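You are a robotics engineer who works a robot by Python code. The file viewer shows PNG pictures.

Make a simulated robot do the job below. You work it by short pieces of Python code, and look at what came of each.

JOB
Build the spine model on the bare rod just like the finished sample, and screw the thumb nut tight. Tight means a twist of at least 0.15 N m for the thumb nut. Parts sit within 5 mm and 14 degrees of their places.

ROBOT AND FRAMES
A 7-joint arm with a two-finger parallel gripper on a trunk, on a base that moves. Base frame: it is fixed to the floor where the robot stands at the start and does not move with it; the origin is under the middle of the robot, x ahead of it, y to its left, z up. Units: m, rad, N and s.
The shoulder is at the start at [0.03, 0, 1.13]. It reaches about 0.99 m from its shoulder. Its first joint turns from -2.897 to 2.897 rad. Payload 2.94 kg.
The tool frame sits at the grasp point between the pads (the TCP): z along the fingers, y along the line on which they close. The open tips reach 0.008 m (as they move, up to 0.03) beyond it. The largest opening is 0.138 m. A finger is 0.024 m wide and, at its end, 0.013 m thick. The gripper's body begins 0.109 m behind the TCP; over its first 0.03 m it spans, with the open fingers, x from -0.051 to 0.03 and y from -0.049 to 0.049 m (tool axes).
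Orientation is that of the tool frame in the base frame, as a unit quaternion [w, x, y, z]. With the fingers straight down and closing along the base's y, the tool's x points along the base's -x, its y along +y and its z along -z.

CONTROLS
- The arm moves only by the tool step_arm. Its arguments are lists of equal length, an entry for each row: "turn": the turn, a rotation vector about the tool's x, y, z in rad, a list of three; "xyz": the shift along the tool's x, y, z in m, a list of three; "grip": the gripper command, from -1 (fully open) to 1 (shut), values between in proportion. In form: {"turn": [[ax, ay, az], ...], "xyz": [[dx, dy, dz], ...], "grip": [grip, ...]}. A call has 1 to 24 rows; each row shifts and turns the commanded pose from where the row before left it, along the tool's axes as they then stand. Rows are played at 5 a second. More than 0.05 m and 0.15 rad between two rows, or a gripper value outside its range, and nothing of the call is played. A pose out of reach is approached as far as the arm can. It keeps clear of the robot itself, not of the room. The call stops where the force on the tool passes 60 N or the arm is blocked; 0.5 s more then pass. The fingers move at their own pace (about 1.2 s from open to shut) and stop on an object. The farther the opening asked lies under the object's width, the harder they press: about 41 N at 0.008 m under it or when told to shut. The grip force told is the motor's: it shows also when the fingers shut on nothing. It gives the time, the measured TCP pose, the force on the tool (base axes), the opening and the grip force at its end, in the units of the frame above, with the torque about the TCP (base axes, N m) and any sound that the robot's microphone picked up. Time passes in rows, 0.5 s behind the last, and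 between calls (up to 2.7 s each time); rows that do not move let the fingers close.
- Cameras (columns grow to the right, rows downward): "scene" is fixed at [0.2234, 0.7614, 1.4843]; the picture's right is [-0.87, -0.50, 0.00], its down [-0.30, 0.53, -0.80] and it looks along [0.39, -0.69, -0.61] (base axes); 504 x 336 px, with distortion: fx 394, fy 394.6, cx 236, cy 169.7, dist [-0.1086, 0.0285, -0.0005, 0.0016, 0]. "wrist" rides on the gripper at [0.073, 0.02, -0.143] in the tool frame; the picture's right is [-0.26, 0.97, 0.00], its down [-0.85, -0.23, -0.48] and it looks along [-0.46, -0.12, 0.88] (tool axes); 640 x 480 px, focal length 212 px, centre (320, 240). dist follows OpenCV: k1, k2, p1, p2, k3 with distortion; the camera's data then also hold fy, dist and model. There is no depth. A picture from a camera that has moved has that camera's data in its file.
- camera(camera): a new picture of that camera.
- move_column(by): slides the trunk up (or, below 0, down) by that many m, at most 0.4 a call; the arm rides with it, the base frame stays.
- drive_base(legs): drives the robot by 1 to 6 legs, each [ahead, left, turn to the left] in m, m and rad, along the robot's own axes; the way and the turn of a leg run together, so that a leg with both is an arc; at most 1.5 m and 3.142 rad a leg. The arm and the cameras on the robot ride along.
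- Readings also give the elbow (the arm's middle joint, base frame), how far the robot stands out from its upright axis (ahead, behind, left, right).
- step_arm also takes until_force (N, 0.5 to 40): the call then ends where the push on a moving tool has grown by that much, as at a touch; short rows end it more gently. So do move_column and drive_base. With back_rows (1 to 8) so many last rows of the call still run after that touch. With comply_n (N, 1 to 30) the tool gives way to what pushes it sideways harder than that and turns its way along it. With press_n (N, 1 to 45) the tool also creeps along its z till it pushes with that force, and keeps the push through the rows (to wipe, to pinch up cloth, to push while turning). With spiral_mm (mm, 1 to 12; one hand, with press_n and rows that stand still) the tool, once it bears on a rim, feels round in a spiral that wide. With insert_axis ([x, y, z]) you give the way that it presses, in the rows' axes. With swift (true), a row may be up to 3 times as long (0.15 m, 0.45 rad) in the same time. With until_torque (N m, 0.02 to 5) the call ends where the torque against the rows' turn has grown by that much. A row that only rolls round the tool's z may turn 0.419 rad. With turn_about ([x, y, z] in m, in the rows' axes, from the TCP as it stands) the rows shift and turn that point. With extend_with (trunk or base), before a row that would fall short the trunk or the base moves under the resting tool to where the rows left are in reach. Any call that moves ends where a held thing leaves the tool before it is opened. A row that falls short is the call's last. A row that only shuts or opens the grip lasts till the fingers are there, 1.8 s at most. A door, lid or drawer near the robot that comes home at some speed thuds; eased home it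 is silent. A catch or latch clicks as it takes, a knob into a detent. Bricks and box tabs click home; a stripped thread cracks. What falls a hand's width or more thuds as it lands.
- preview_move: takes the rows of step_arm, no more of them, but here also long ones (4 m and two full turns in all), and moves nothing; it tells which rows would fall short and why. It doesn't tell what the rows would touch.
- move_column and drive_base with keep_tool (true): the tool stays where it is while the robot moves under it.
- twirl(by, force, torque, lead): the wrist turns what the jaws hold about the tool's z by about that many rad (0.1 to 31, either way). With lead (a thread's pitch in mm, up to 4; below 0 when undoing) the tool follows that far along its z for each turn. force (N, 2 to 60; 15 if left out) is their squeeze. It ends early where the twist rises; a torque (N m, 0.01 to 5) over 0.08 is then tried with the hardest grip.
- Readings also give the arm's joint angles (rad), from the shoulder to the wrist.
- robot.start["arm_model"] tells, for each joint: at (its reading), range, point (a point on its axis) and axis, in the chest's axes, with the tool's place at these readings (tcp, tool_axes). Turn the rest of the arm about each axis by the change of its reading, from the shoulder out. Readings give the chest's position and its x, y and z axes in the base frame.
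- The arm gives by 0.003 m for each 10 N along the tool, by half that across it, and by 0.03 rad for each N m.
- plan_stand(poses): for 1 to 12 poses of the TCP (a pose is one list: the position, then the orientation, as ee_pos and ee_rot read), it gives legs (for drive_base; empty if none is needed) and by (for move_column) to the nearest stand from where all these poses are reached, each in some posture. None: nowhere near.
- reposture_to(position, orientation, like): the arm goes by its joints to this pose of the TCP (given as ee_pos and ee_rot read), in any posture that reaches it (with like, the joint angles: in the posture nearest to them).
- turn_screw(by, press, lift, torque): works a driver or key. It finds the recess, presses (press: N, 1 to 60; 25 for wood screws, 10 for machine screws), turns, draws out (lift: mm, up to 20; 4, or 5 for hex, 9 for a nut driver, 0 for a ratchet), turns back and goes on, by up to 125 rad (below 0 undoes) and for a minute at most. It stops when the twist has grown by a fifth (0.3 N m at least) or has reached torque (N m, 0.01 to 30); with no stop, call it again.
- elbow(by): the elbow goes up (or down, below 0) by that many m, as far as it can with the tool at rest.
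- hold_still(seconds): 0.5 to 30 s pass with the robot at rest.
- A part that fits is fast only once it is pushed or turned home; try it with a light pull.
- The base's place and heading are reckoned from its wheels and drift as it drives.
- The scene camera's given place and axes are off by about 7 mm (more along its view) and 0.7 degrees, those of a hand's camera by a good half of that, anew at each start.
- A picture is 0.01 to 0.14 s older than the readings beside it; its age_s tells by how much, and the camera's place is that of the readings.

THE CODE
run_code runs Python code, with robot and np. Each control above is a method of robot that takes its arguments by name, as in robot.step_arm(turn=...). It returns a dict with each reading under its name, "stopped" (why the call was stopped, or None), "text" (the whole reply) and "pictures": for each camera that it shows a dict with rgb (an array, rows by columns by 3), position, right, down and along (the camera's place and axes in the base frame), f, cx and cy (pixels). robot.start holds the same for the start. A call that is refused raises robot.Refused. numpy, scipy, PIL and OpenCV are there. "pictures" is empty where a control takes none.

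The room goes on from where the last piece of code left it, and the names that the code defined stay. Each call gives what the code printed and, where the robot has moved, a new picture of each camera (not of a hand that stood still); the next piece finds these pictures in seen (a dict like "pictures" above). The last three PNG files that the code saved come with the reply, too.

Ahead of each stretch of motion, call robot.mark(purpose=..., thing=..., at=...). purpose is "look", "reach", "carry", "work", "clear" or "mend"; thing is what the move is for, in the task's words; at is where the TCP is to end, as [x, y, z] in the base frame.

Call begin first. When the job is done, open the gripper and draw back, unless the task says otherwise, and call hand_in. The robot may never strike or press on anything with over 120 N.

Request:
begin()

```text
The code runs in /workdir/runs/start0.
time_s: 0.0
ee_pos: [0.2754, -0.2226, 1.1347]
ee_rot: [0.0, 0.0, 1.0, 0.001]
contact_force: [0.1, -0.4, 0.3]
moment: [0.01, -0.02, -0.02]
opening: 0.1381
grip_force: 0.1
joint angles: [0.105, -0.15, -0.571, 2.033, -0.086, 1.236, -0.642]
elbow: [0.0044, -0.0159, 1.4889]
trunk travel left (down, up): [-0.35, 0.104]
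robot x, y, heading: [0.0006, -0.0033, 0.0]
stands out: [0.326, 0.283, 0.283, 0.316]
chest position: [0.0002, 0.0004, 1.1295]
chest axes: [[1.0, 0.0, 0.0], [0.0, 1.0, 0.0], [0.0, 0.0, 1.0]]
at 0 s; pictures: scene, wrist
```

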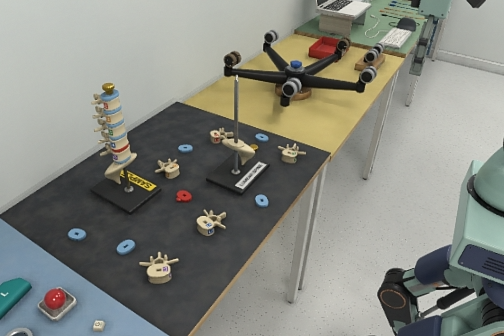

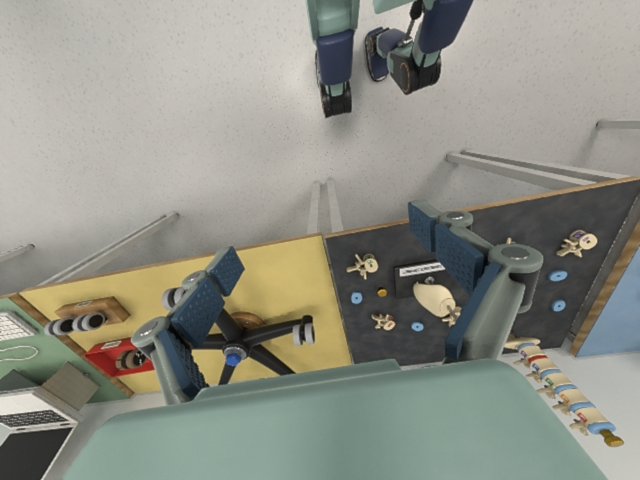

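```python
import cv2, numpy as np, pprint
from PIL import Image
s=robot.start
print({k:v for k,v in s.items() if k not in('pictures','text')})
for k,p in s['pictures'].items():
    print(k,{a:b for a,b in p.items() if a!='rgb'})
def crop(p,x0,y0,x1,y1,z,name):
    im=p['rgb'] if isinstance(p,dict) else p
    c=cv2.resize(im[y0:y1,x0:x1],None,fx=z,fy=z,interpolation=cv2.INTER_CUBIC)
    Image.fromarray(c).save(name)
crop(s['pictures']['scene'],40,40,340,300,4,'a.png')
crop(s['pictures']['wrist'],320,200,640,460,4,'b.png')
```

```text
{'stopped': None, 'time_s': 0.0, 'ee_pos': [0.2754, -0.2226, 1.1347], 'ee_rot': [0.0, 0.0, 1.0, 0.001], 'contact_force': [0.1, -0.4, 0.3], 'moment': [0.01, -0.02, -0.02], 'opening': 0.1381, 'grip_force': 0.1, 'joint angles': [0.105, -0.15, -0.571, 2.033, -0.086, 1.236, -0.642], 'elbow': [0.0044, -0.0159, 1.4889], 'trunk travel left (down, up)': [-0.35, 0.104], 'robot x, y, heading': [0.0006, -0.0033, 0.0], 'stands out': [0.326, 0.283, 0.283, 0.316], 'chest position': [0.0002, 0.0004, 1.1295], 'chest axes': [[1.0, 0.0, 0.0], [0.0, 1.0, 0.0], [0.0, 0.0, 1.0]], 'arm_model': {'at': [0.1042, -0.14957, -0.5716, 2.03296, -0.08535, 1.23587, -0.64246], 'range': [[-2.86234, 2.86234], [-1.46608, 2.05949], [-2.56563, 2.56563], [0.03491, 2.56563], [-2.86234, 2.86234], [-2.00713, 2.00713], [-3.00197, 3.00197]], 'point': [[0.03, 0.0, -0.14], [0.03, 0.0, 0.0], [0.014, 0.0017, 0.1068], [0.003, -0.0158, 0.3603], [0.0949, -0.0882, 0.3556], [0.2749, -0.2229, 0.2774], [0.2749, -0.2229, 0.2074]], 'axis': [[0.0, 0.0, -1.0], [0.104, 0.9946, 0.0], [-0.1482, 0.0155, 0.9888], [0.6194, 0.7809, 0.0806], [0.7562, -0.5658, -0.3287], [0.5992, 0.8006, 0.0001], [0.0, 0.0001, -1.0]], 'slides': [False, False, False, False, False, False, False], 'tcp': [0.2749, -0.2228, 0.0054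], 'tool_axes': [[-1.0, 0.0, 0.0], [0.0, 1.0, 0.0001], [0.0, 0.0001, -1.0]]}}
scene {'position': array([0.2234, 0.7614, 1.4843]), 'right': array([-0.8684, -0.4959,  0.    ]), 'down': array([-0.3004,  0.526 , -0.7957]), 'along': array([ 0.3946, -0.691 , -0.6057]), 'f': 394.0, 'cx': 236.0, 'cy': 169.7, 'fy': 394.6, 'dist': array([-0.1086,  0.0285, -0.0005,  0.0016,  0.    ]), 'model': 'radial', 'age_s': 0.047}
wrist {'position': array([ 0.2019, -0.2031,  1.2779]), 'right': array([ 0.2609,  0.9654, -0.0014]), 'down': array([ 0.8491, -0.2287,  0.4762]), 'along': array([ 0.4594, -0.1254, -0.8794]), 'f': 211.7, 'cx': 320.0, 'cy': 240.0, 'age_s': 0.026}
at 0 s; pictures: a.png, b.png
```

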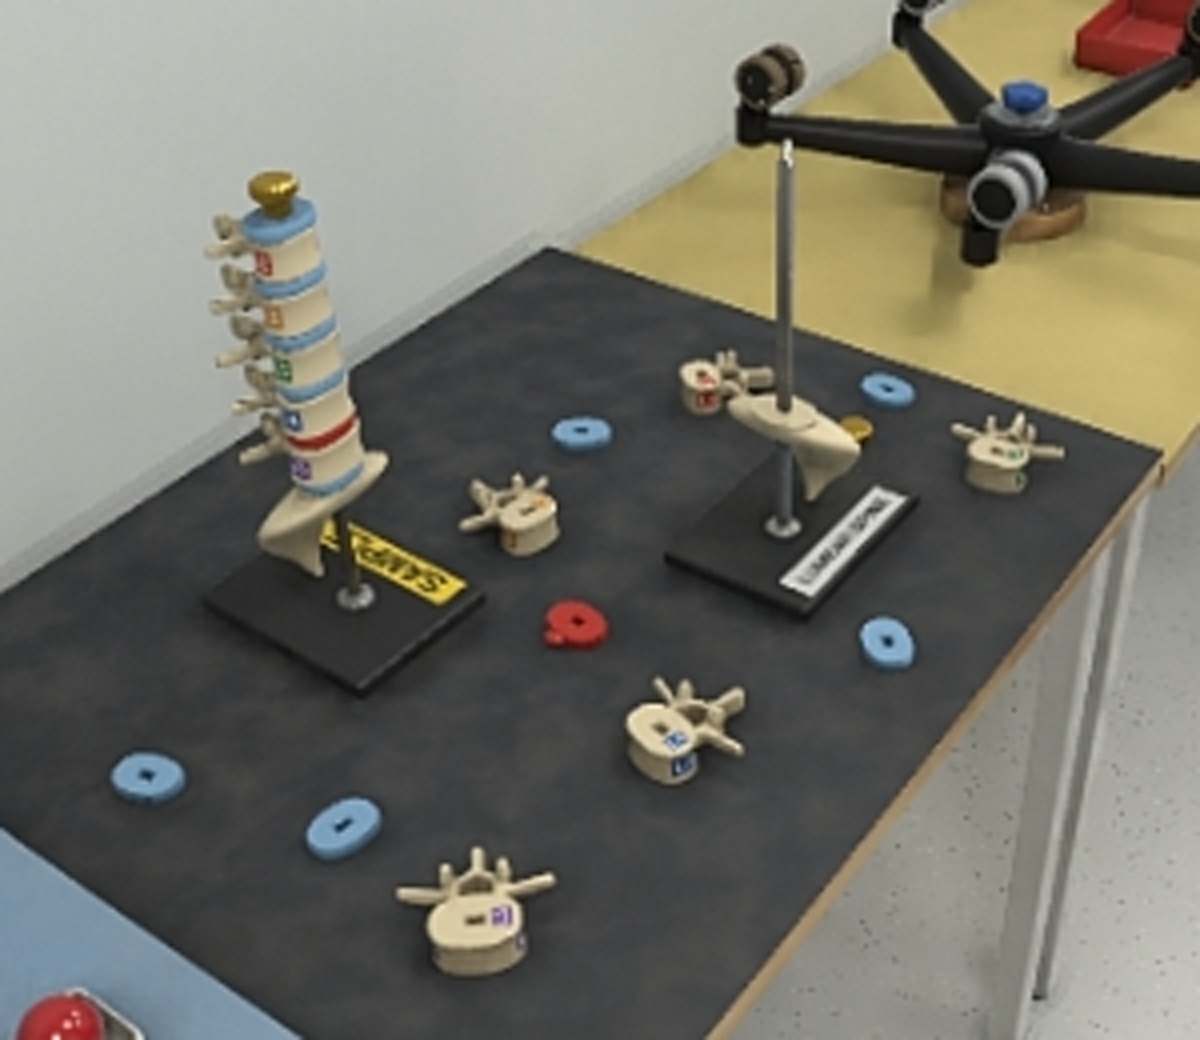

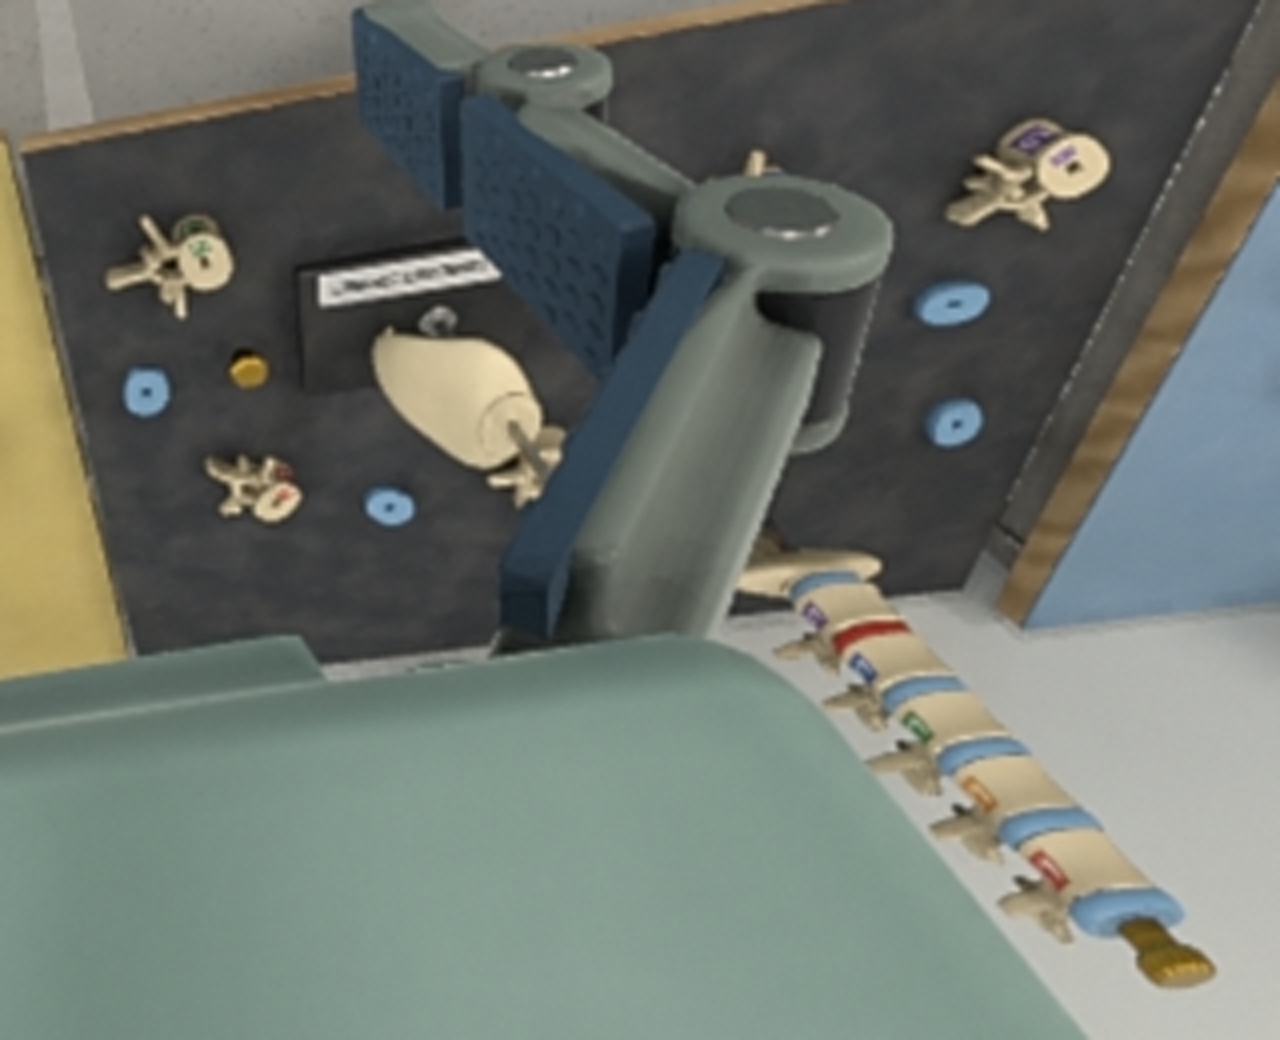

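```python
from scipy.spatial.transform import Rotation as Rot
np.set_printoptions(precision=4,suppress=True,linewidth=150)
def avg(cam,n=8):
    ps=[robot.camera(camera=cam)['pictures'][cam] for _ in range(n)]
    p=dict(ps[-1]); p['rgb']=np.clip(np.mean([q['rgb'].astype(float) for q in ps],0)+.5,0,255).astype(np.uint8)
    return p
def Rc(p): return np.array([p['right'],p['down'],p['along']]).T
def K(p): return np.array([[p['f'],0,p['cx']],[0,p.get('fy',p['f']),p['cy']],[0,0,1.]])
def ray(p,uv):
    uv=np.array(uv,float).reshape(-1,1,2)
    d=np.array(p.get('dist',np.zeros(5)),float)
    n=cv2.undistortPoints(uv,K(p),d).reshape(-1,2)
    v=np.c_[n,np.ones(len(n))]@Rc(p).T
    v/=np.linalg.norm(v,axis=1)[:,None]
    return v if len(v)>1 else v[0]
def onz(p,uv,z):
    v=ray(p,uv); c=np.array(p['position'])
    if v.ndim==1: return c+v*(z-c[2])/v[2]
    return c+v*((z-c[2])/v[:,2])[:,None]
def proj(p,X):
    X=np.array(X,float).reshape(-1,3)
    Xc=(X-np.array(p['position']))@Rc(p)
    d=np.array(p.get('dist',np.zeros(5)),float)
    uv,_=cv2.projectPoints(Xc,np.zeros(3),np.zeros(3),K(p),d)
    uv=uv.reshape(-1,2)
    return uv if len(uv)>1 else uv[0]
def tri(obs):
    A=np.zeros((3,3));b=np.zeros(3)
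    for p,uv in obs:
        v=ray(p,uv);M=np.eye(3)-np.outer(v,v);A+=M;b+=M@np.array(p['position'])
    X=np.linalg.solve(A,b)
    return X,[np.round(proj(p,X)-uv,1) for p,uv in obs]
S0=avg('scene',12); W0=avg('wrist',12)
def ca(x,y): return (40+(x+.5)/4-.5,40+(y+.5)/4-.5)
def cb(x,y): return (320+(x+.5)/4-.5,200+(y+.5)/4-.5)
pairs={'dA':((147,775),(957,424)),'dB':((343,825),(954,303)),'dC':((581,430),(389,507)),'dD':((887,388),(146,392)),
'L5':((475,918),(1074,167)),'L3':((999,453),(205,262)),'L1':((699,374),(278,501)),'nut':((856,426),(249,370)),'corner':((1162,453),(20,152)),'rodbase':((783,526),(437,321)),'snut':((274,184),(1180,968)),'sac':((784,408),(513,425))}
for k,(a,b) in pairs.items(): print(k,*tri([(S0,ca(*a)),(W0,cb(*b))]))
crop(S0,80,70,180,220,8,'a.png');crop(S0,190,60,320,215,8,'b.png');crop(S0,55,150,240,295,6,'c.png')
```

```text
dA [0.8798 0.3896 0.7932] [array([0.7, 1.2]), array([0.4, 1.2])]
dB [0.7488 0.3575 0.7926] [array([0.8, 1.2]), array([0.3, 1.2])]
dC [ 0.8653 -0.0447  0.7922] [array([0.7, 1.4]), array([0.3, 1.6])]
dD [ 0.6852 -0.2188  0.7917] [array([0.8, 1.3]), array([0.1, 1.6])]
L5 [0.629  0.3815 0.8109] [array([0.9, 1.1]), array([0.3, 1.2])]
L3 [ 0.5617 -0.1581  0.8084] [array([0.8, 0.9]), array([0.2, 1.4])]
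L1 [ 0.8132 -0.1366  0.809 ] [array([0.8, 1.5]), array([0.2, 1.9])]
nut [ 0.6727 -0.1409  0.8036] [array([1. , 1.5]), array([0.2, 1.9])]
corner [ 0.4637 -0.2612  0.7797] [array([1.1, 1. ]), array([0.2, 1.8])]
rodbase [ 0.6605 -0.0055  0.8029] [array([0.9, 1.2]), array([0.2, 1.5])]
snut [0.8703 0.2056 1.1056] [array([0.4, 1.3]), array([1.2, 2.1])]
sac [ 0.6594 -0.0043  0.9032] [array([0.8, 1.3]), array([0.4, 1.8])]
at 0 s; pictures: a.png, b.png, c.png
```

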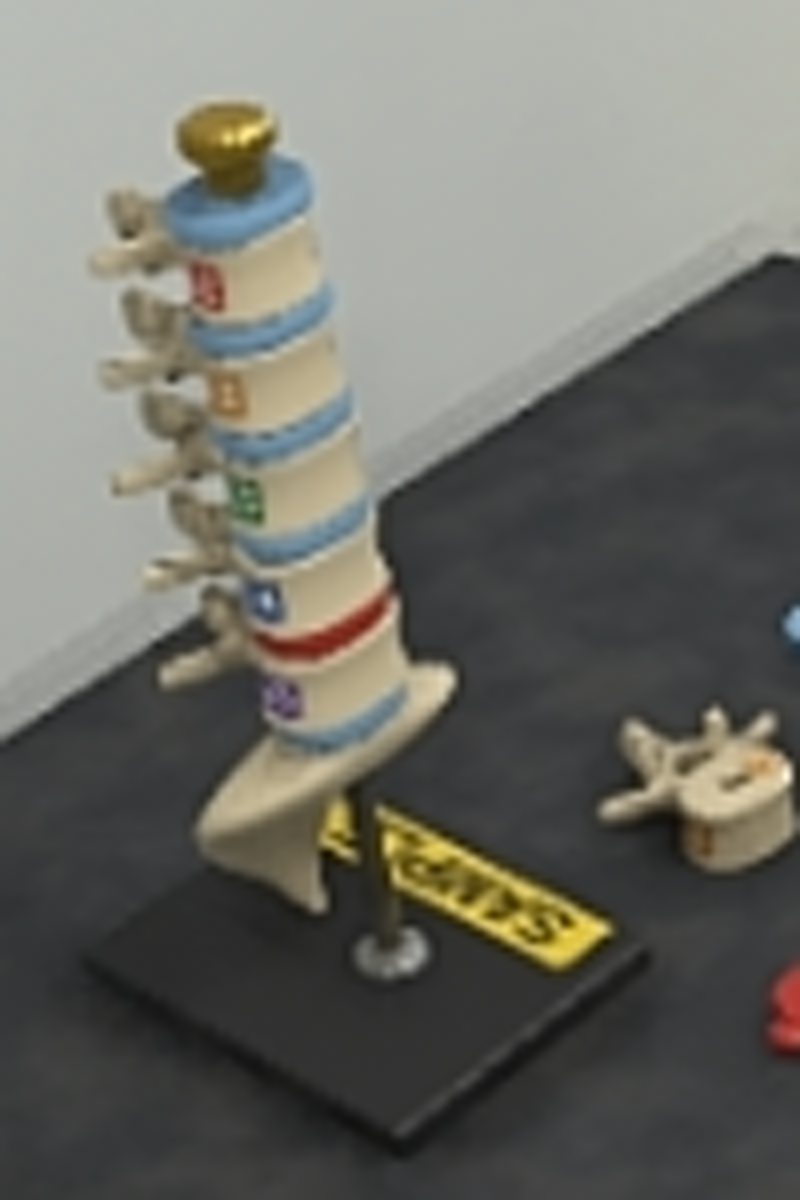

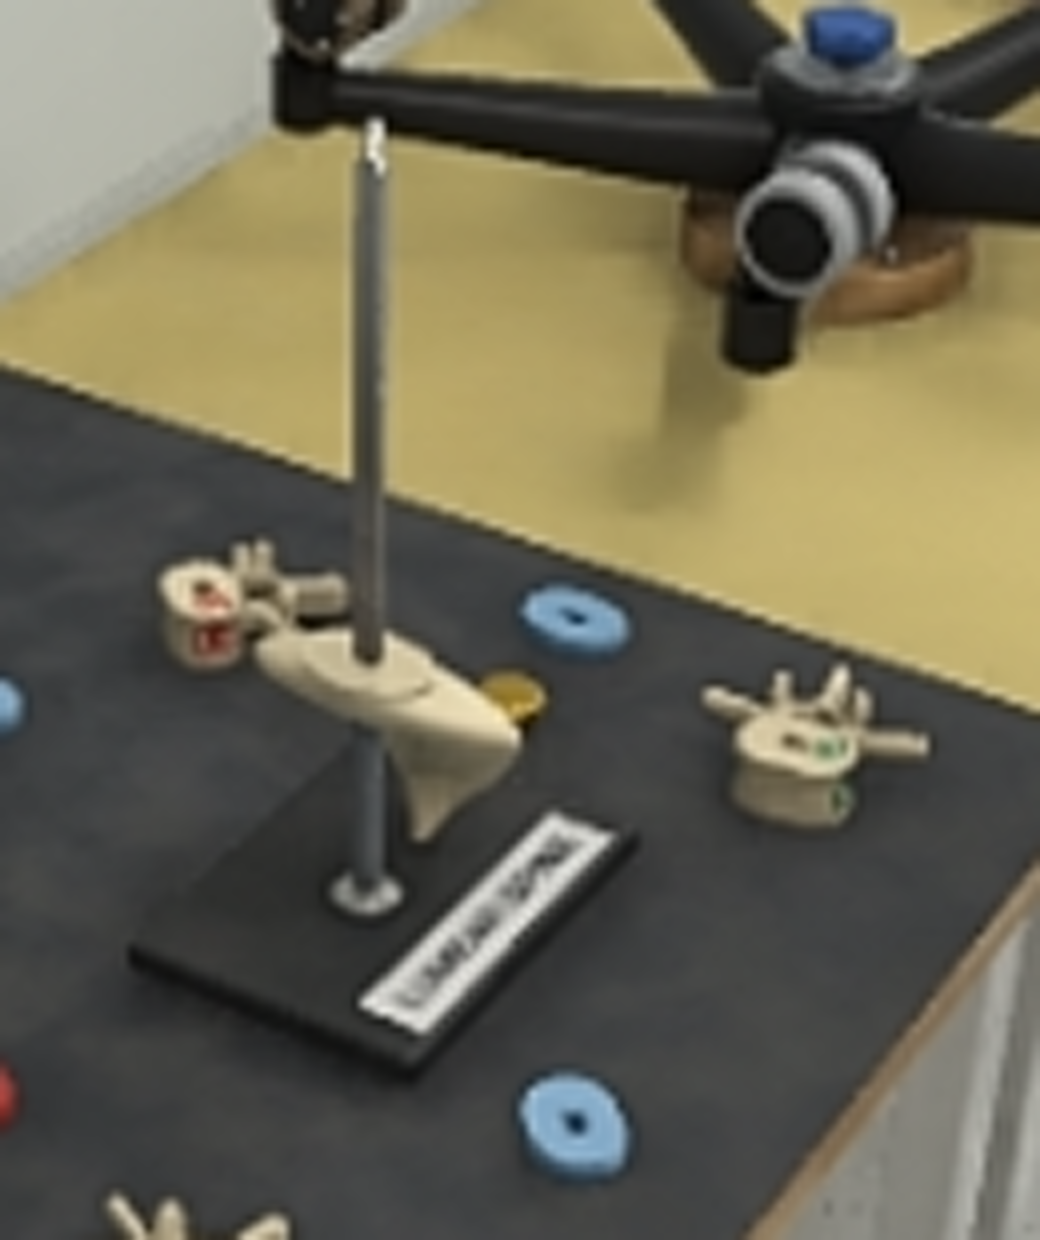

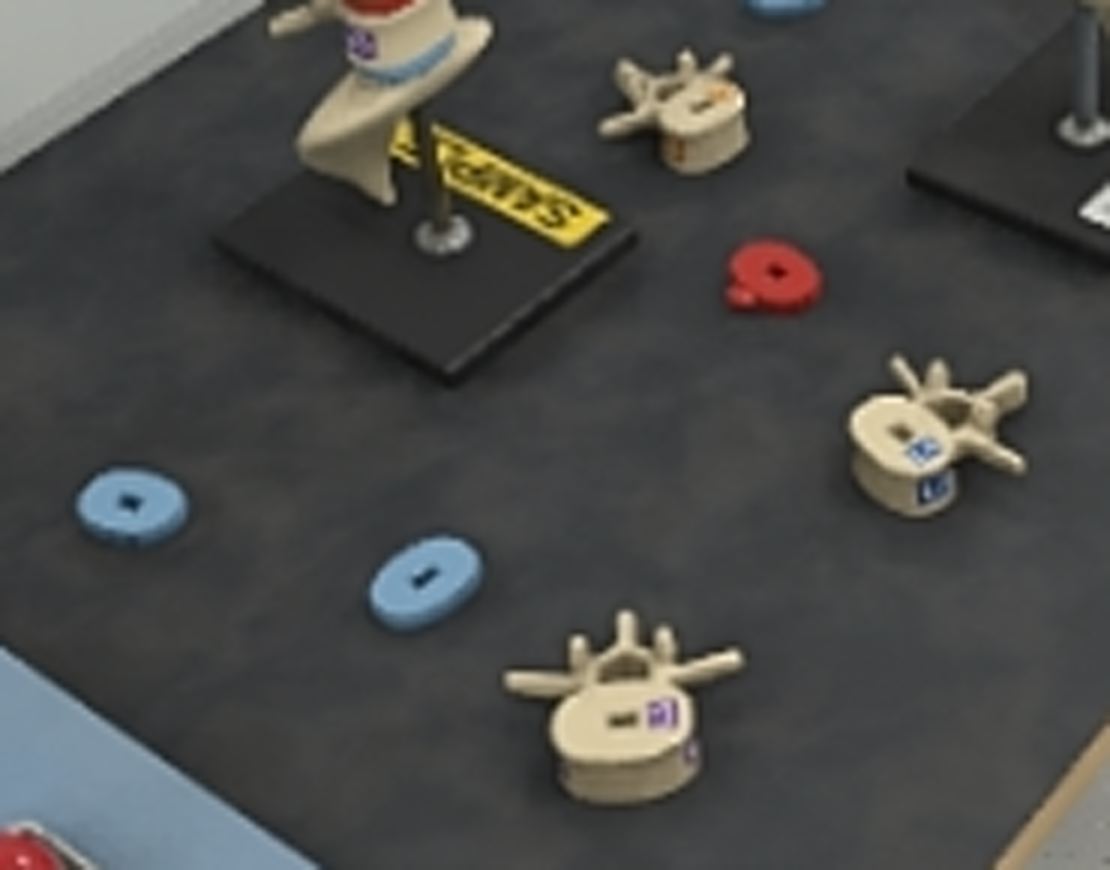

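```python
def rect(p,cx,cy,z,half,res=0.00025):
    # top view: picture up = +x, picture left = +y
    hx,hy=(half,half) if np.isscalar(half) else half
    xs=cx+hx-np.arange(int(2*hx/res))*res; ys=cy+hy-np.arange(int(2*hy/res))*res
    X,Y=np.meshgrid(xs,ys,indexing='ij')
    P=np.stack([X,Y,np.full_like(X,z)],-1).reshape(-1,3)
    Xc=(P-np.array(p['position']))@Rc(p)
    x=Xc[:,0]/Xc[:,2];y=Xc[:,1]/Xc[:,2]
    if 'dist' in p:
        k1,k2,p1,p2,k3=p['dist'];r2=x*x+y*y;f=1+k1*r2+k2*r2*r2
        x,y=x*f+2*p1*x*y+p2*(r2+2*x*x),y*f+p1*(r2+2*y*y)+2*p2*x*y
    u=(p['f']*x+p['cx']).reshape(X.shape).astype(np.float32);v=(p.get('fy',p['f'])*y+p['cy']).reshape(X.shape).astype(np.float32)
    u[(Xc[:,2]<=0).reshape(X.shape)]=-10
    return cv2.remap(p['rgb'],u,v,cv2.INTER_CUBIC)
im=rect(S0,0.72,0.08,0.792,(0.28,0.40),0.0006);Image.fromarray(im).save('a.png')
D={'dA':(147,775),'dB':(343,825),'dC':(581,430),'dD':(887,388),'dE':(887,640),'red':(577,621)}
V={'L5':(475,918),'L4':(661,728),'L3':(999,453),'L2':(527,510),'L1':(699,374)}
P0={}
t=[]
for k,a in D.items():
    P0[k]=onz(S0,ca(*a),0.792);t.append(rect(S0,*P0[k],0.04,0.0002))
Image.fromarray(np.vstack([np.hstack(t[:3]),np.hstack(t[3:])])).save('b.png')
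t=[]
for k,a in V.items():
    P0[k]=onz(S0,ca(*a),0.81);t.append(rect(S0,*P0[k],0.07,0.00035))
t.append(t[0]*0)
Image.fromarray(np.vstack([np.hstack(t[:3]),np.hstack(t[3:])])).save('c.png')
for k in P0: print(k,P0[k])
```

```text
dA [0.8856 0.387  0.792 ]
dB [0.7536 0.3552 0.792 ]
dC [ 0.8721 -0.0503  0.792 ]
dD [ 0.6908 -0.224   0.792 ]
dE [0.5516 0.0515 0.792 ]
red [0.7407 0.1377 0.792 ]
L5 [0.6331 0.3796 0.81  ]
L4 [0.6255 0.209  0.81  ]
L3 [ 0.565  -0.1594  0.81  ]
L2 [0.8292 0.0733 0.81  ]
L1 [ 0.8196 -0.142   0.81  ]
at 0 s; pictures: a.png, b.png, c.png
```

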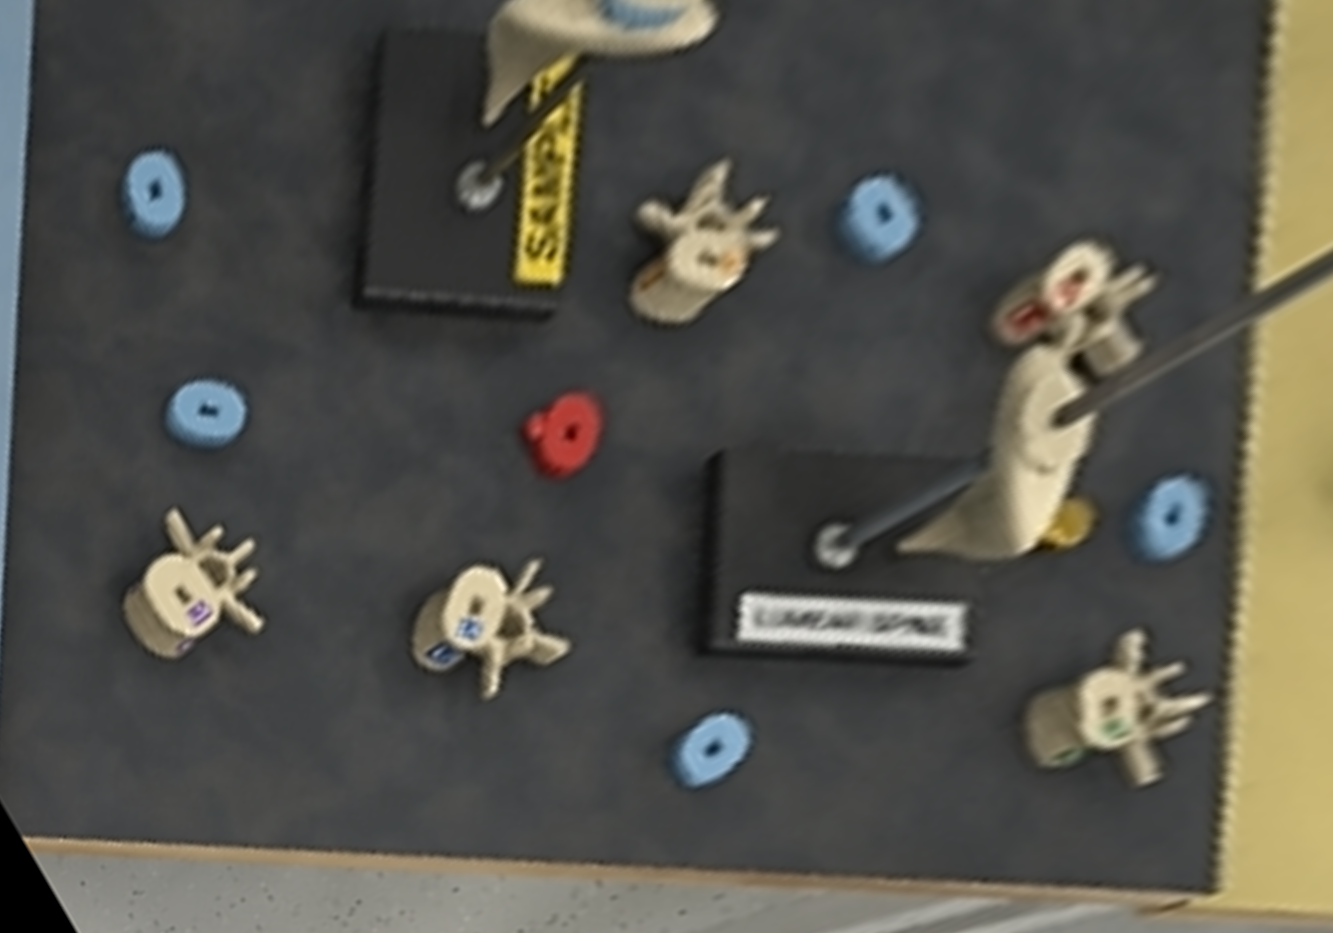

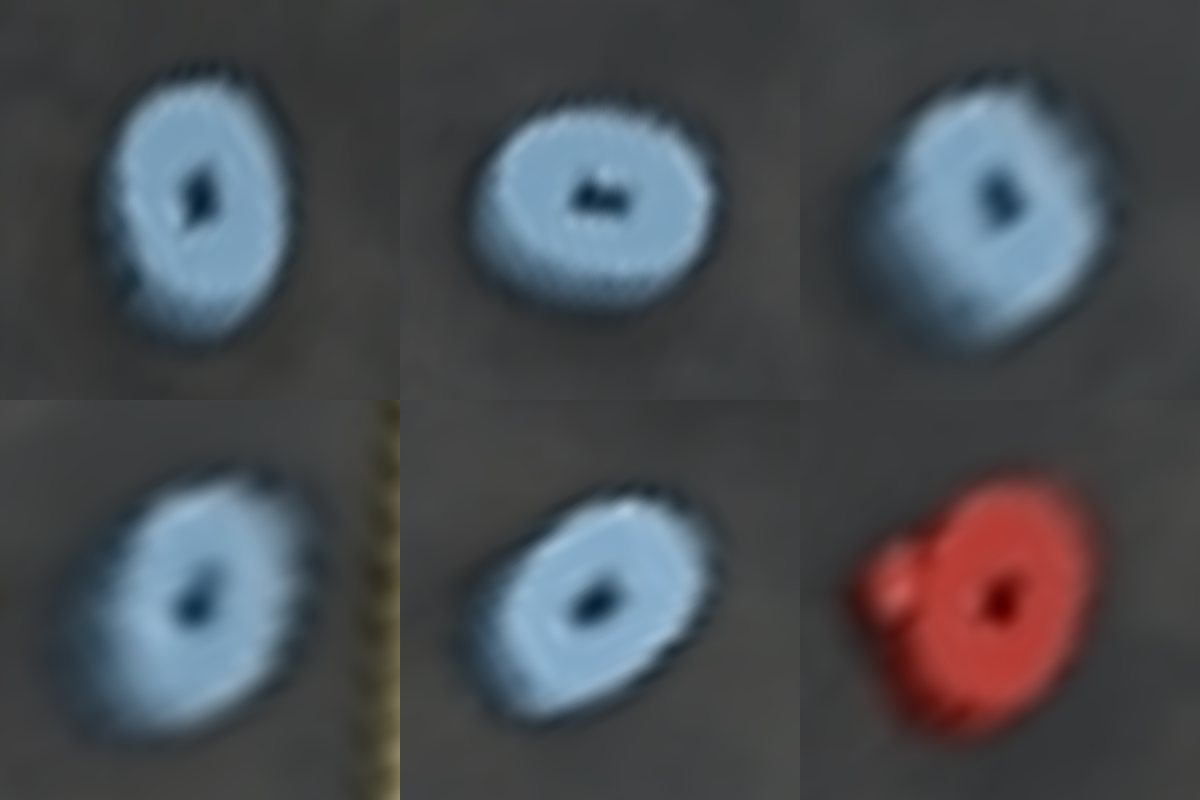

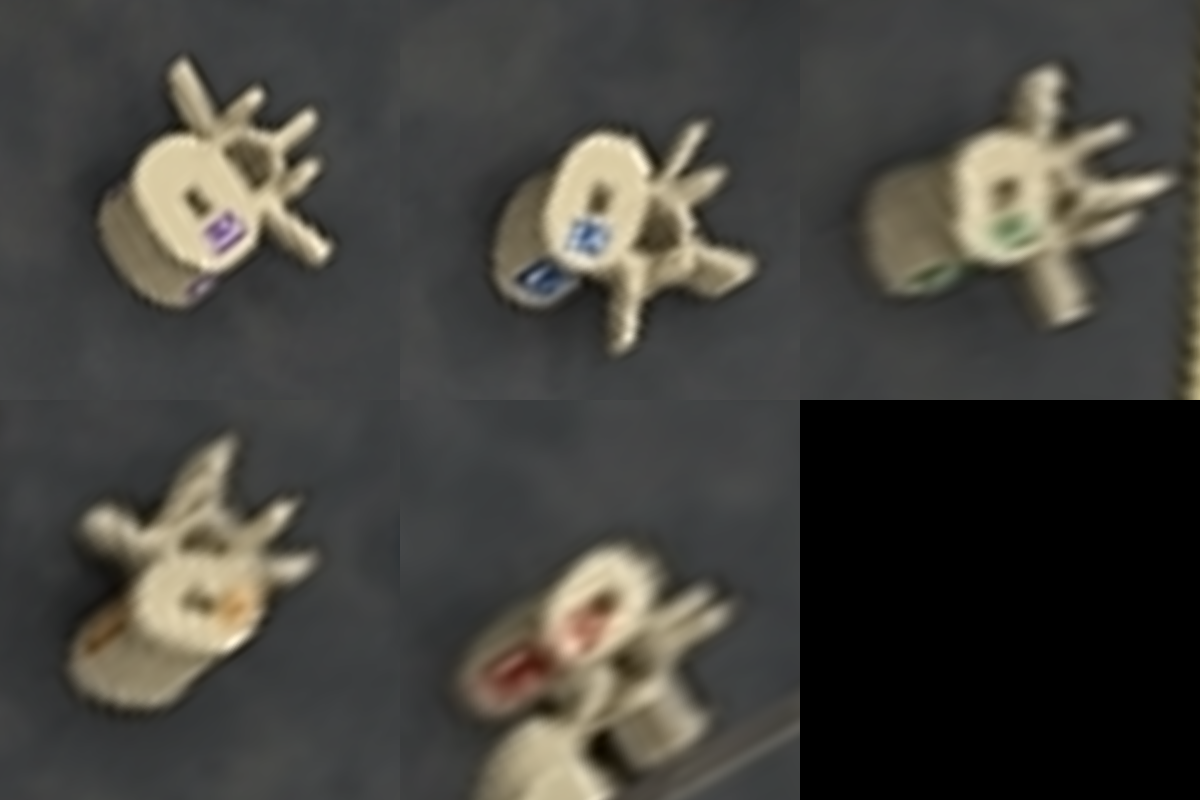

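```python
crop(W0,260,0,520,180,4,'a.png');crop(S0,340,130,504,336,4,'b.png')
AM=robot.start['arm_model']
q0=np.array(AM['at']);QR=np.array(AM['range']);JP=np.array(AM['point']);JA=np.array(AM['axis']);JA/=np.linalg.norm(JA,axis=1)[:,None]
T0p=np.array(AM['tcp']);T0R=np.array(AM['tool_axes']).T
def fk(q):
    R=np.eye(3);t=np.zeros(3);pts=[];ax=[]
    for i in range(7):
        pts.append(R@JP[i]+t);ax.append(R@JA[i])
        Ri=Rot.from_rotvec(JA[i]*(q[i]-q0[i])).as_matrix()
        t=t+R@(JP[i]-Ri@JP[i]);R=R@Ri
    return R@T0p+t,R@T0R,np.array(pts),np.array(ax)
print(fk(np.zeros(7)))
def toolR(psi,th,up=False):
    # fingers lean toward heading psi by th (deg) from straight down; camera on the side behind (under) or, with up, in front (on top)
    psi=np.radians(psi);th=np.radians(th)
    h=np.array([np.cos(psi),np.sin(psi),0]);z=h*np.sin(th)+np.array([0,0,-np.cos(th)])
    y=np.array([-np.sin(psi),np.cos(psi),0])*(-1 if up else 1)
    return np.array([np.cross(y,z),y,z]).T
def quat(R):
    q=Rot.from_matrix(R).as_quat();return [float(q[3]),float(q[0]),float(q[1]),float(q[2])]
def Rq(q): return Rot.from_quat([q[1],q[2],q[3],q[0]]).as_matrix()
def pose(p,R): return [float(v) for v in p]+quat(R)
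ps=[pose([.66,0,1.14],toolR(-92,35)),pose([.66,0,.91],toolR(-92,35)),pose([.63,.38,.8],toolR(-60,35)),pose([.625,.21,.8],toolR(-114,35)),pose([.565,-.16,.8],toolR(-95,35)),pose([.74,.138,.79],toolR(68,35)),
 pose([.885,.387,.79],toolR(90,0)),pose([.82,-.14,.8],toolR(-130,0)),pose([.87,-.05,.79],toolR(-60,0)),pose([.69,-.224,.79],toolR(60,0)),pose([.66,0,1.14],toolR(-92,0))]
r=robot.plan_stand(poses=ps);print(r['text'])
```

```text
(array([0.0301, 0.    , 0.9821]), array([[ 1.    , -0.0001,  0.    ],
       [ 0.0001,  1.    , -0.0001],
       [-0.    ,  0.0001,  1.    ]]), array([[ 0.03  ,  0.    , -0.14  ],
       [ 0.03  ,  0.    , -0.    ],
       [ 0.03  ,  0.    ,  0.108 ],
       [ 0.0642, -0.    ,  0.36  ],
       [ 0.0301, -0.    ,  0.472 ],
       [ 0.03  , -0.    ,  0.7101],
       [ 0.03  , -0.    ,  0.7801]]), array([[ 0.    ,  0.    , -1.    ],
       [-0.    ,  1.    ,  0.    ],
       [-0.    ,  0.    ,  1.    ],
       [-0.0001,  1.    ,  0.    ],
       [-0.    ,  0.0001,  1.    ],
       [-0.0002,  1.    ,  0.    ],
       [ 0.    , -0.0001,  1.    ]]))
legs: [[0.3, 0.15, 0.0]]
by: 0.0
at 0 s; pictures: scene, wrist, a.png, b.png
```

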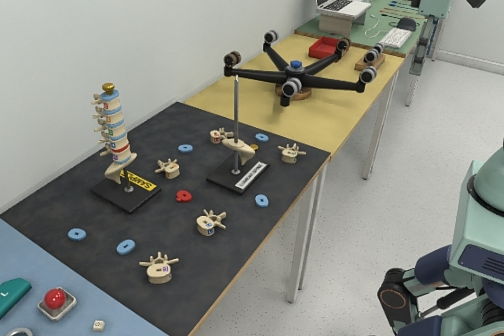

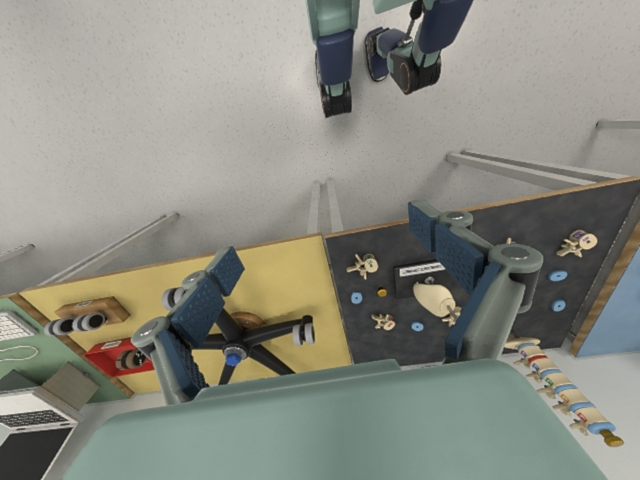

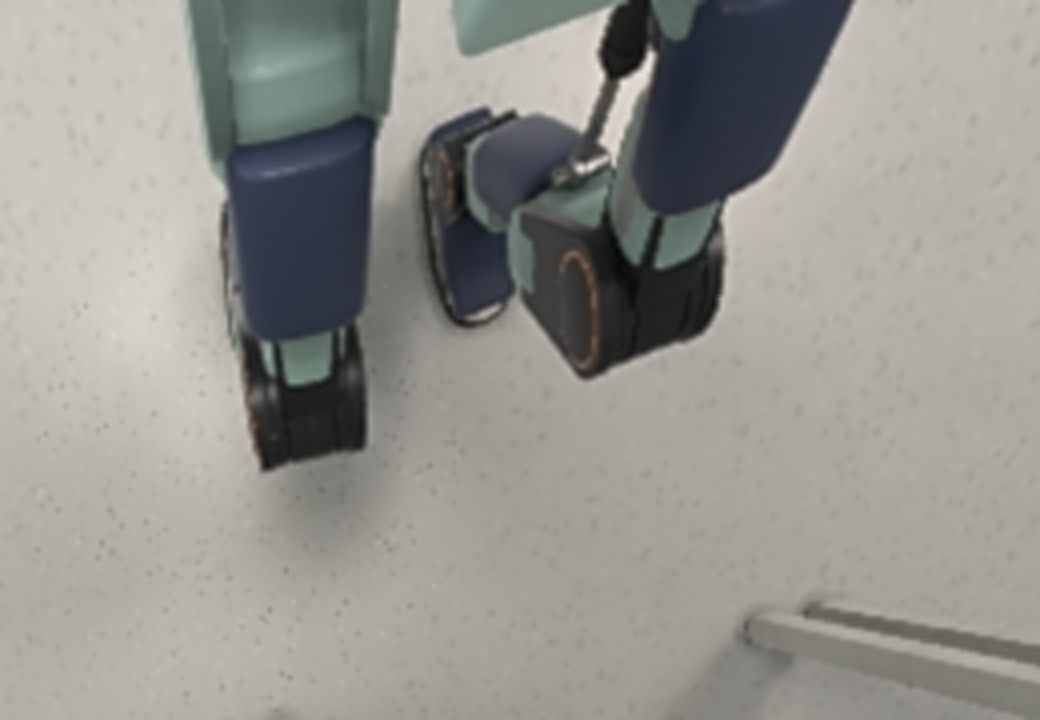

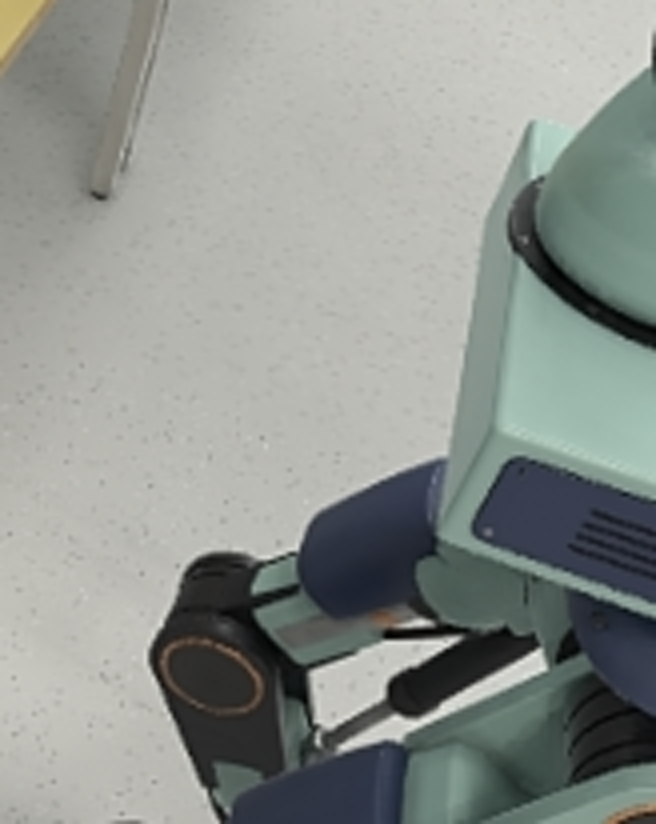

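```python
from scipy.optimize import least_squares
def sym(uvL,uvR):
    f=lambda a:np.r_[proj(S0,[a[0],a[1],a[2]])-uvL,proj(S0,[a[0],-a[1],a[2]])-uvR]
    r=least_squares(f,[.1,.1,.9]);return r.x,r.fun
cs=lambda x,y:np.array([340+x/4,130+y/4]);cw=lambda x,y:np.array([260+x/4,y/4])
print('box top',sym(cs(497,425),cs(533,122)))
print('box low',onz(S0,cs(440,540),0.8),onz(S0,cs(440,540),0.85))
print('knee',tri([(S0,cs(185,565)),(W0,cw(265,465))]))
print('thigh',tri([(S0,cs(440,465)),(W0,cw(235,155))]))
print('table edge',onz(S0,(192,333),0.782),onz(S0,(329,154),0.782))
def ik(p,R,q,chest,it=60,w=0.05):
    q=q.copy()
    for _ in range(it):
        t,Rt,pts,ax=fk(q)
        e=np.r_[p-chest-t,Rot.from_matrix(R@Rt.T).as_rotvec()]
        J=np.vstack([np.cross(ax,t-pts).T,ax.T])
        Jp=J.T@np.linalg.inv(J@J.T+1e-4*np.eye(6))
        g=np.zeros(7);g[2]=-q[2]*w
        dq=Jp@e+(np.eye(7)-Jp@J)@g
        q+=dq/max(1,np.abs(dq).max()/0.3);q=np.clip(q,QR[:,0],QR[:,1])
    t,Rt,pts,ax=fk(q)
    return q,np.linalg.norm(p-chest-t),pts+chest
def segd(a,b,c,d):
    s=np.linspace(0,1,40)[:,None];A=a+(b-a)*s;B=c+(d-c)*s
    return np.min(np.linalg.norm(A[:,None]-B[None],axis=2))
ROD=(np.array([.66,-.005,.8]),np.array([.66,-.005,1.1]));SAM=(np.array([.87,.205,.8]),np.array([.87,.205,1.105]))
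chest=np.array([.26,.15,1.22])
T=[('dB',[.75,.357,.79],-2,45),('dE',[.548,.053,.79],-140,45),('rodhi',[.66,0,1.13],-92,45),('rodlo',[.66,0,.91],-92,45),('L5',[.63,.38,.8],-60,45),('L4',[.62,.21,.8],-114,45),('red',[.737,.14,.79],-112,45),('rodhi+',[.66,0,1.13],88,45),('rodlo+',[.66,0,.94],88,45),
('L3',[.562,-.158,.8],-95,0),('dA',[.88,.39,.79],-87,0),('dC',[.865,-.045,.79],-65,0),('dD',[.685,-.22,.79],-115,0),('L2',[.824,.076,.8],5,0),('L1',[.813,-.137,.8],-130,0),('rodv',[.66,0,1.13],-92,0)]
for n,p,ps_,th in T:
    p=np.array(p);az=np.arctan2(p[1]-chest[1],p[0]-chest[0])
    R=toolR(ps_,th,True);best=None
    for q7 in(-1.5,1.5):
        q,e,pts=ik(p,R,np.array([-az,.8,0,1.2,0,1.2,q7]),chest)
        if best is None or e<best[1]-1e-4:best=(q,e,pts)
    q,e,pts=best
    print(n,q.round(2),round(e,4),'elbow',pts[3].round(2),'fore-rod %.3f fore-sam %.3f hand-rod %.3f hand-sam %.3f'%(segd(pts[3],pts[5],*ROD),segd(pts[3],pts[5],*SAM),segd(pts[5],p-0.11*R[:,2],*ROD),segd(pts[5],p-0.11*R[:,2],*SAM)))
```

```text
box top (array([0.0986, 0.1362, 0.9646]), array([-0.2483, -0.0341,  0.3161,  0.0365]))
box low [0.0796 0.049  0.8   ] [0.0901 0.1011 0.85  ]
knee (array([ 0.1881, -0.1771,  0.4586]), [array([2.1, 0.8]), array([0.5, 2.3])])
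thigh (array([ 0.0509, -0.1632,  0.6674]), [array([3.4, 0.4]), array([1.2, 5.3])])
table edge [0.497  0.4542 0.782 ] [ 0.4689 -0.2539  0.782 ]
dB [-1.47  1.49 -0.76  2.09  0.04 -0.5  -1.71] 0.0 elbow [0.35 0.51 1.23] fore-rod 0.383 fore-sam 0.350 hand-rod 0.365 hand-sam 0.251
dE [-0.23  1.18 -0.17  1.89 -0.35  0.78 -0.25] 0.0 elbow [0.63 0.22 1.32] fore-rod 0.185 fore-sam 0.177 hand-rod 0.120 hand-sam 0.177
rodhi [-0.16  0.25 -0.05  2.17 -0.9   1.08 -0.84] 0.0 elbow [0.41 0.17 1.56] fore-rod 0.297 fore-sam 0.298 hand-rod 0.136 hand-sam 0.263
rodlo [-0.35  0.84 -0.26  2.15 -1.1   0.66 -0.33] 0.0 elbow [0.57 0.24 1.44] fore-rod 0.197 fore-sam 0.204 hand-rod 0.083 hand-sam 0.204
L5 [-1.19  1.2  -0.2   1.71 -0.66  0.81 -0.43] 0.0 elbow [0.43 0.47 1.32] fore-rod 0.547 fore-sam 0.479 hand-rod 0.458 hand-sam 0.369
L4 [-0.64  1.2  -0.14  1.69 -0.35  0.96 -0.3 ] 0.0 elbow [0.57 0.35 1.32] fore-rod 0.379 fore-sam 0.249 hand-rod 0.286 hand-sam 0.230
red [-0.41  1.32 -0.14  1.36 -0.49  1.08 -0.48] 0.0 elbow [0.62 0.29 1.28] fore-rod 0.312 fore-sam 0.129 hand-rod 0.242 hand-sam 0.099
rodhi+ [ 0.68  0.51 -0.1   1.74  0.6   1.51  0.59] 0.0 elbow [0.45 0.02 1.52] fore-rod 0.291 fore-sam 0.502 hand-rod 0.130 hand-sam 0.368
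rodlo+ [ 0.67  0.89 -0.11  1.75  0.69  1.21  0.35] 0.0 elbow [ 0.52 -0.04  1.42] fore-rod 0.183 fore-sam 0.448 hand-rod 0.073 hand-sam 0.354
L3 [ 0.9   0.93  0.06  2.02 -0.22  0.2  -2.13] 0.0 elbow [ 0.48 -0.09  1.41] fore-rod 0.181 fore-sam 0.476 hand-rod 0.182 hand-sam 0.476
dA [-0.4   1.32 -0.02  1.    0.02  0.82 -1.25] 0.0 elbow [0.62 0.29 1.28] fore-rod 0.339 fore-sam 0.169 hand-rod 0.452 hand-sam 0.185
dC [ 0.37  1.24  0.07  1.18 -0.1   0.72 -2.28] 0.0 elbow [0.62 0.03 1.3 ] fore-rod 0.117 fore-sam 0.242 hand-rod 0.209 hand-sam 0.250
dD [ 0.78  1.11  0.03  1.51 -0.06  0.52 -1.84] 0.0 elbow [ 0.53 -0.09  1.35] fore-rod 0.182 fore-sam 0.451 hand-rod 0.216 hand-sam 0.464
L2 [ 0.34  1.11  0.29  1.53 -0.49  0.57 -3.  ] 0.0 elbow [0.61 0.05 1.35] fore-rod 0.133 fore-sam 0.137 hand-rod 0.183 hand-sam 0.137
L1 [ 0.49  1.2  -0.01  1.26  0.02  0.69 -1.39] 0.0 elbow [ 0.6  -0.02  1.32] fore-rod 0.127 fore-sam 0.332 hand-rod 0.202 hand-sam 0.347
rodv [ 0.4   0.16  0.02  2.01 -0.    0.97 -1.92] 0.0 elbow [0.37 0.12 1.57] fore-rod 0.302 fore-sam 0.417 hand-rod 0.140 hand-sam 0.323
at 0 s; pictures: none, as the robot has not moved
```

```python
LOG=[];VIEWS={}
def upd(r,show=True):
    global cur,P,Rm
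    cur=r;P=np.array(r['ee_pos']);Rm=Rq(r['ee_rot']);LOG.append({k:v for k,v in r.items() if k!='pictures'})
    if show: print('stop',r['stopped'],'P',P,'rot',np.round(r['ee_rot'],4),'F',r['contact_force'],'M',r['moment'],'open',r['opening'],r['grip_force'],'q',r.get('joint angles'),'elb',r.get('elbow'),'chest',r.get('chest position'),[l for l in r['text'].split('\n') if 'sound' in l or 'heard' in l])
    return r
def snap(name,n=6):
    p=avg('wrist',n);p['P']=P.copy();p['R']=Rm.copy();VIEWS[name]=p;return p
upd(robot.start,False);W0['P']=P.copy();W0['R']=Rm.copy()
robot.mark(purpose='reach',thing='first blue disc',at=[0.548,0.053,0.81])
r=upd(robot.move_column(by=0.09))
r=upd(robot.drive_base(legs=[[0.26,0.143,0.0]]));print(r['text'])
w=snap('v1');S1=avg('scene',6)
crop(w,200,140,560,420,3.5,'a.png');crop(S1,200,0,504,230,4,'b.png')
```

```text
stop the arm was blocked (arm near the robot's body); the commanded pose is now the measured one P [ 0.2743 -0.2227  1.152 ] rot [0.    0.    1.    0.001] F [-0.3, 0.3, 0.2] M [-0.01, -0.04, 0.0] open 0.1381 0.0 q [0.103, -0.148, -0.572, 2.035, -0.086, 1.234, -0.642] elb [-0.0007, -0.0177, 1.5086] chest [0.0001, 0.0004, 1.1479] []
stop None P [ 0.5386 -0.0811  1.152 ] rot [0.    0.001 1.    0.001] F [-0.7, -0.7, 0.1] M [0.0, 0.0, -0.03] open 0.1381 0.0 q [-0.159, -0.188, -0.794, 2.03, -0.141, 1.248, -0.579] elb [0.254, 0.1088, 1.5032] chest [0.2641, 0.1414, 1.1446] []
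time_s: 4.3
ee_pos: [0.5386, -0.0811, 1.152]
ee_rot: [0.0, 0.001, 1.0, 0.001]
contact_force: [-0.7, -0.7, 0.1]
moment: [0.0, 0.0, -0.03]
opening: 0.1381
grip_force: 0.0
joint angles: [-0.159, -0.188, -0.794, 2.03, -0.141, 1.248, -0.579]
elbow: [0.254, 0.1088, 1.5032]
trunk travel left (down, up): [-0.365, 0.089]
robot x, y, heading: [0.2654, 0.1393, -0.001]
stands out: [0.326, 0.283, 0.283, 0.316]
chest position: [0.2641, 0.1414, 1.1446]
chest axes: [[1.0, -0.0017, -0.0001], [0.0017, 1.0, -0.0001], [0.0001, 0.0001, 1.0]]
stops so far: 1
at 4 s; pictures: scene, wrist, a.png, b.png
```

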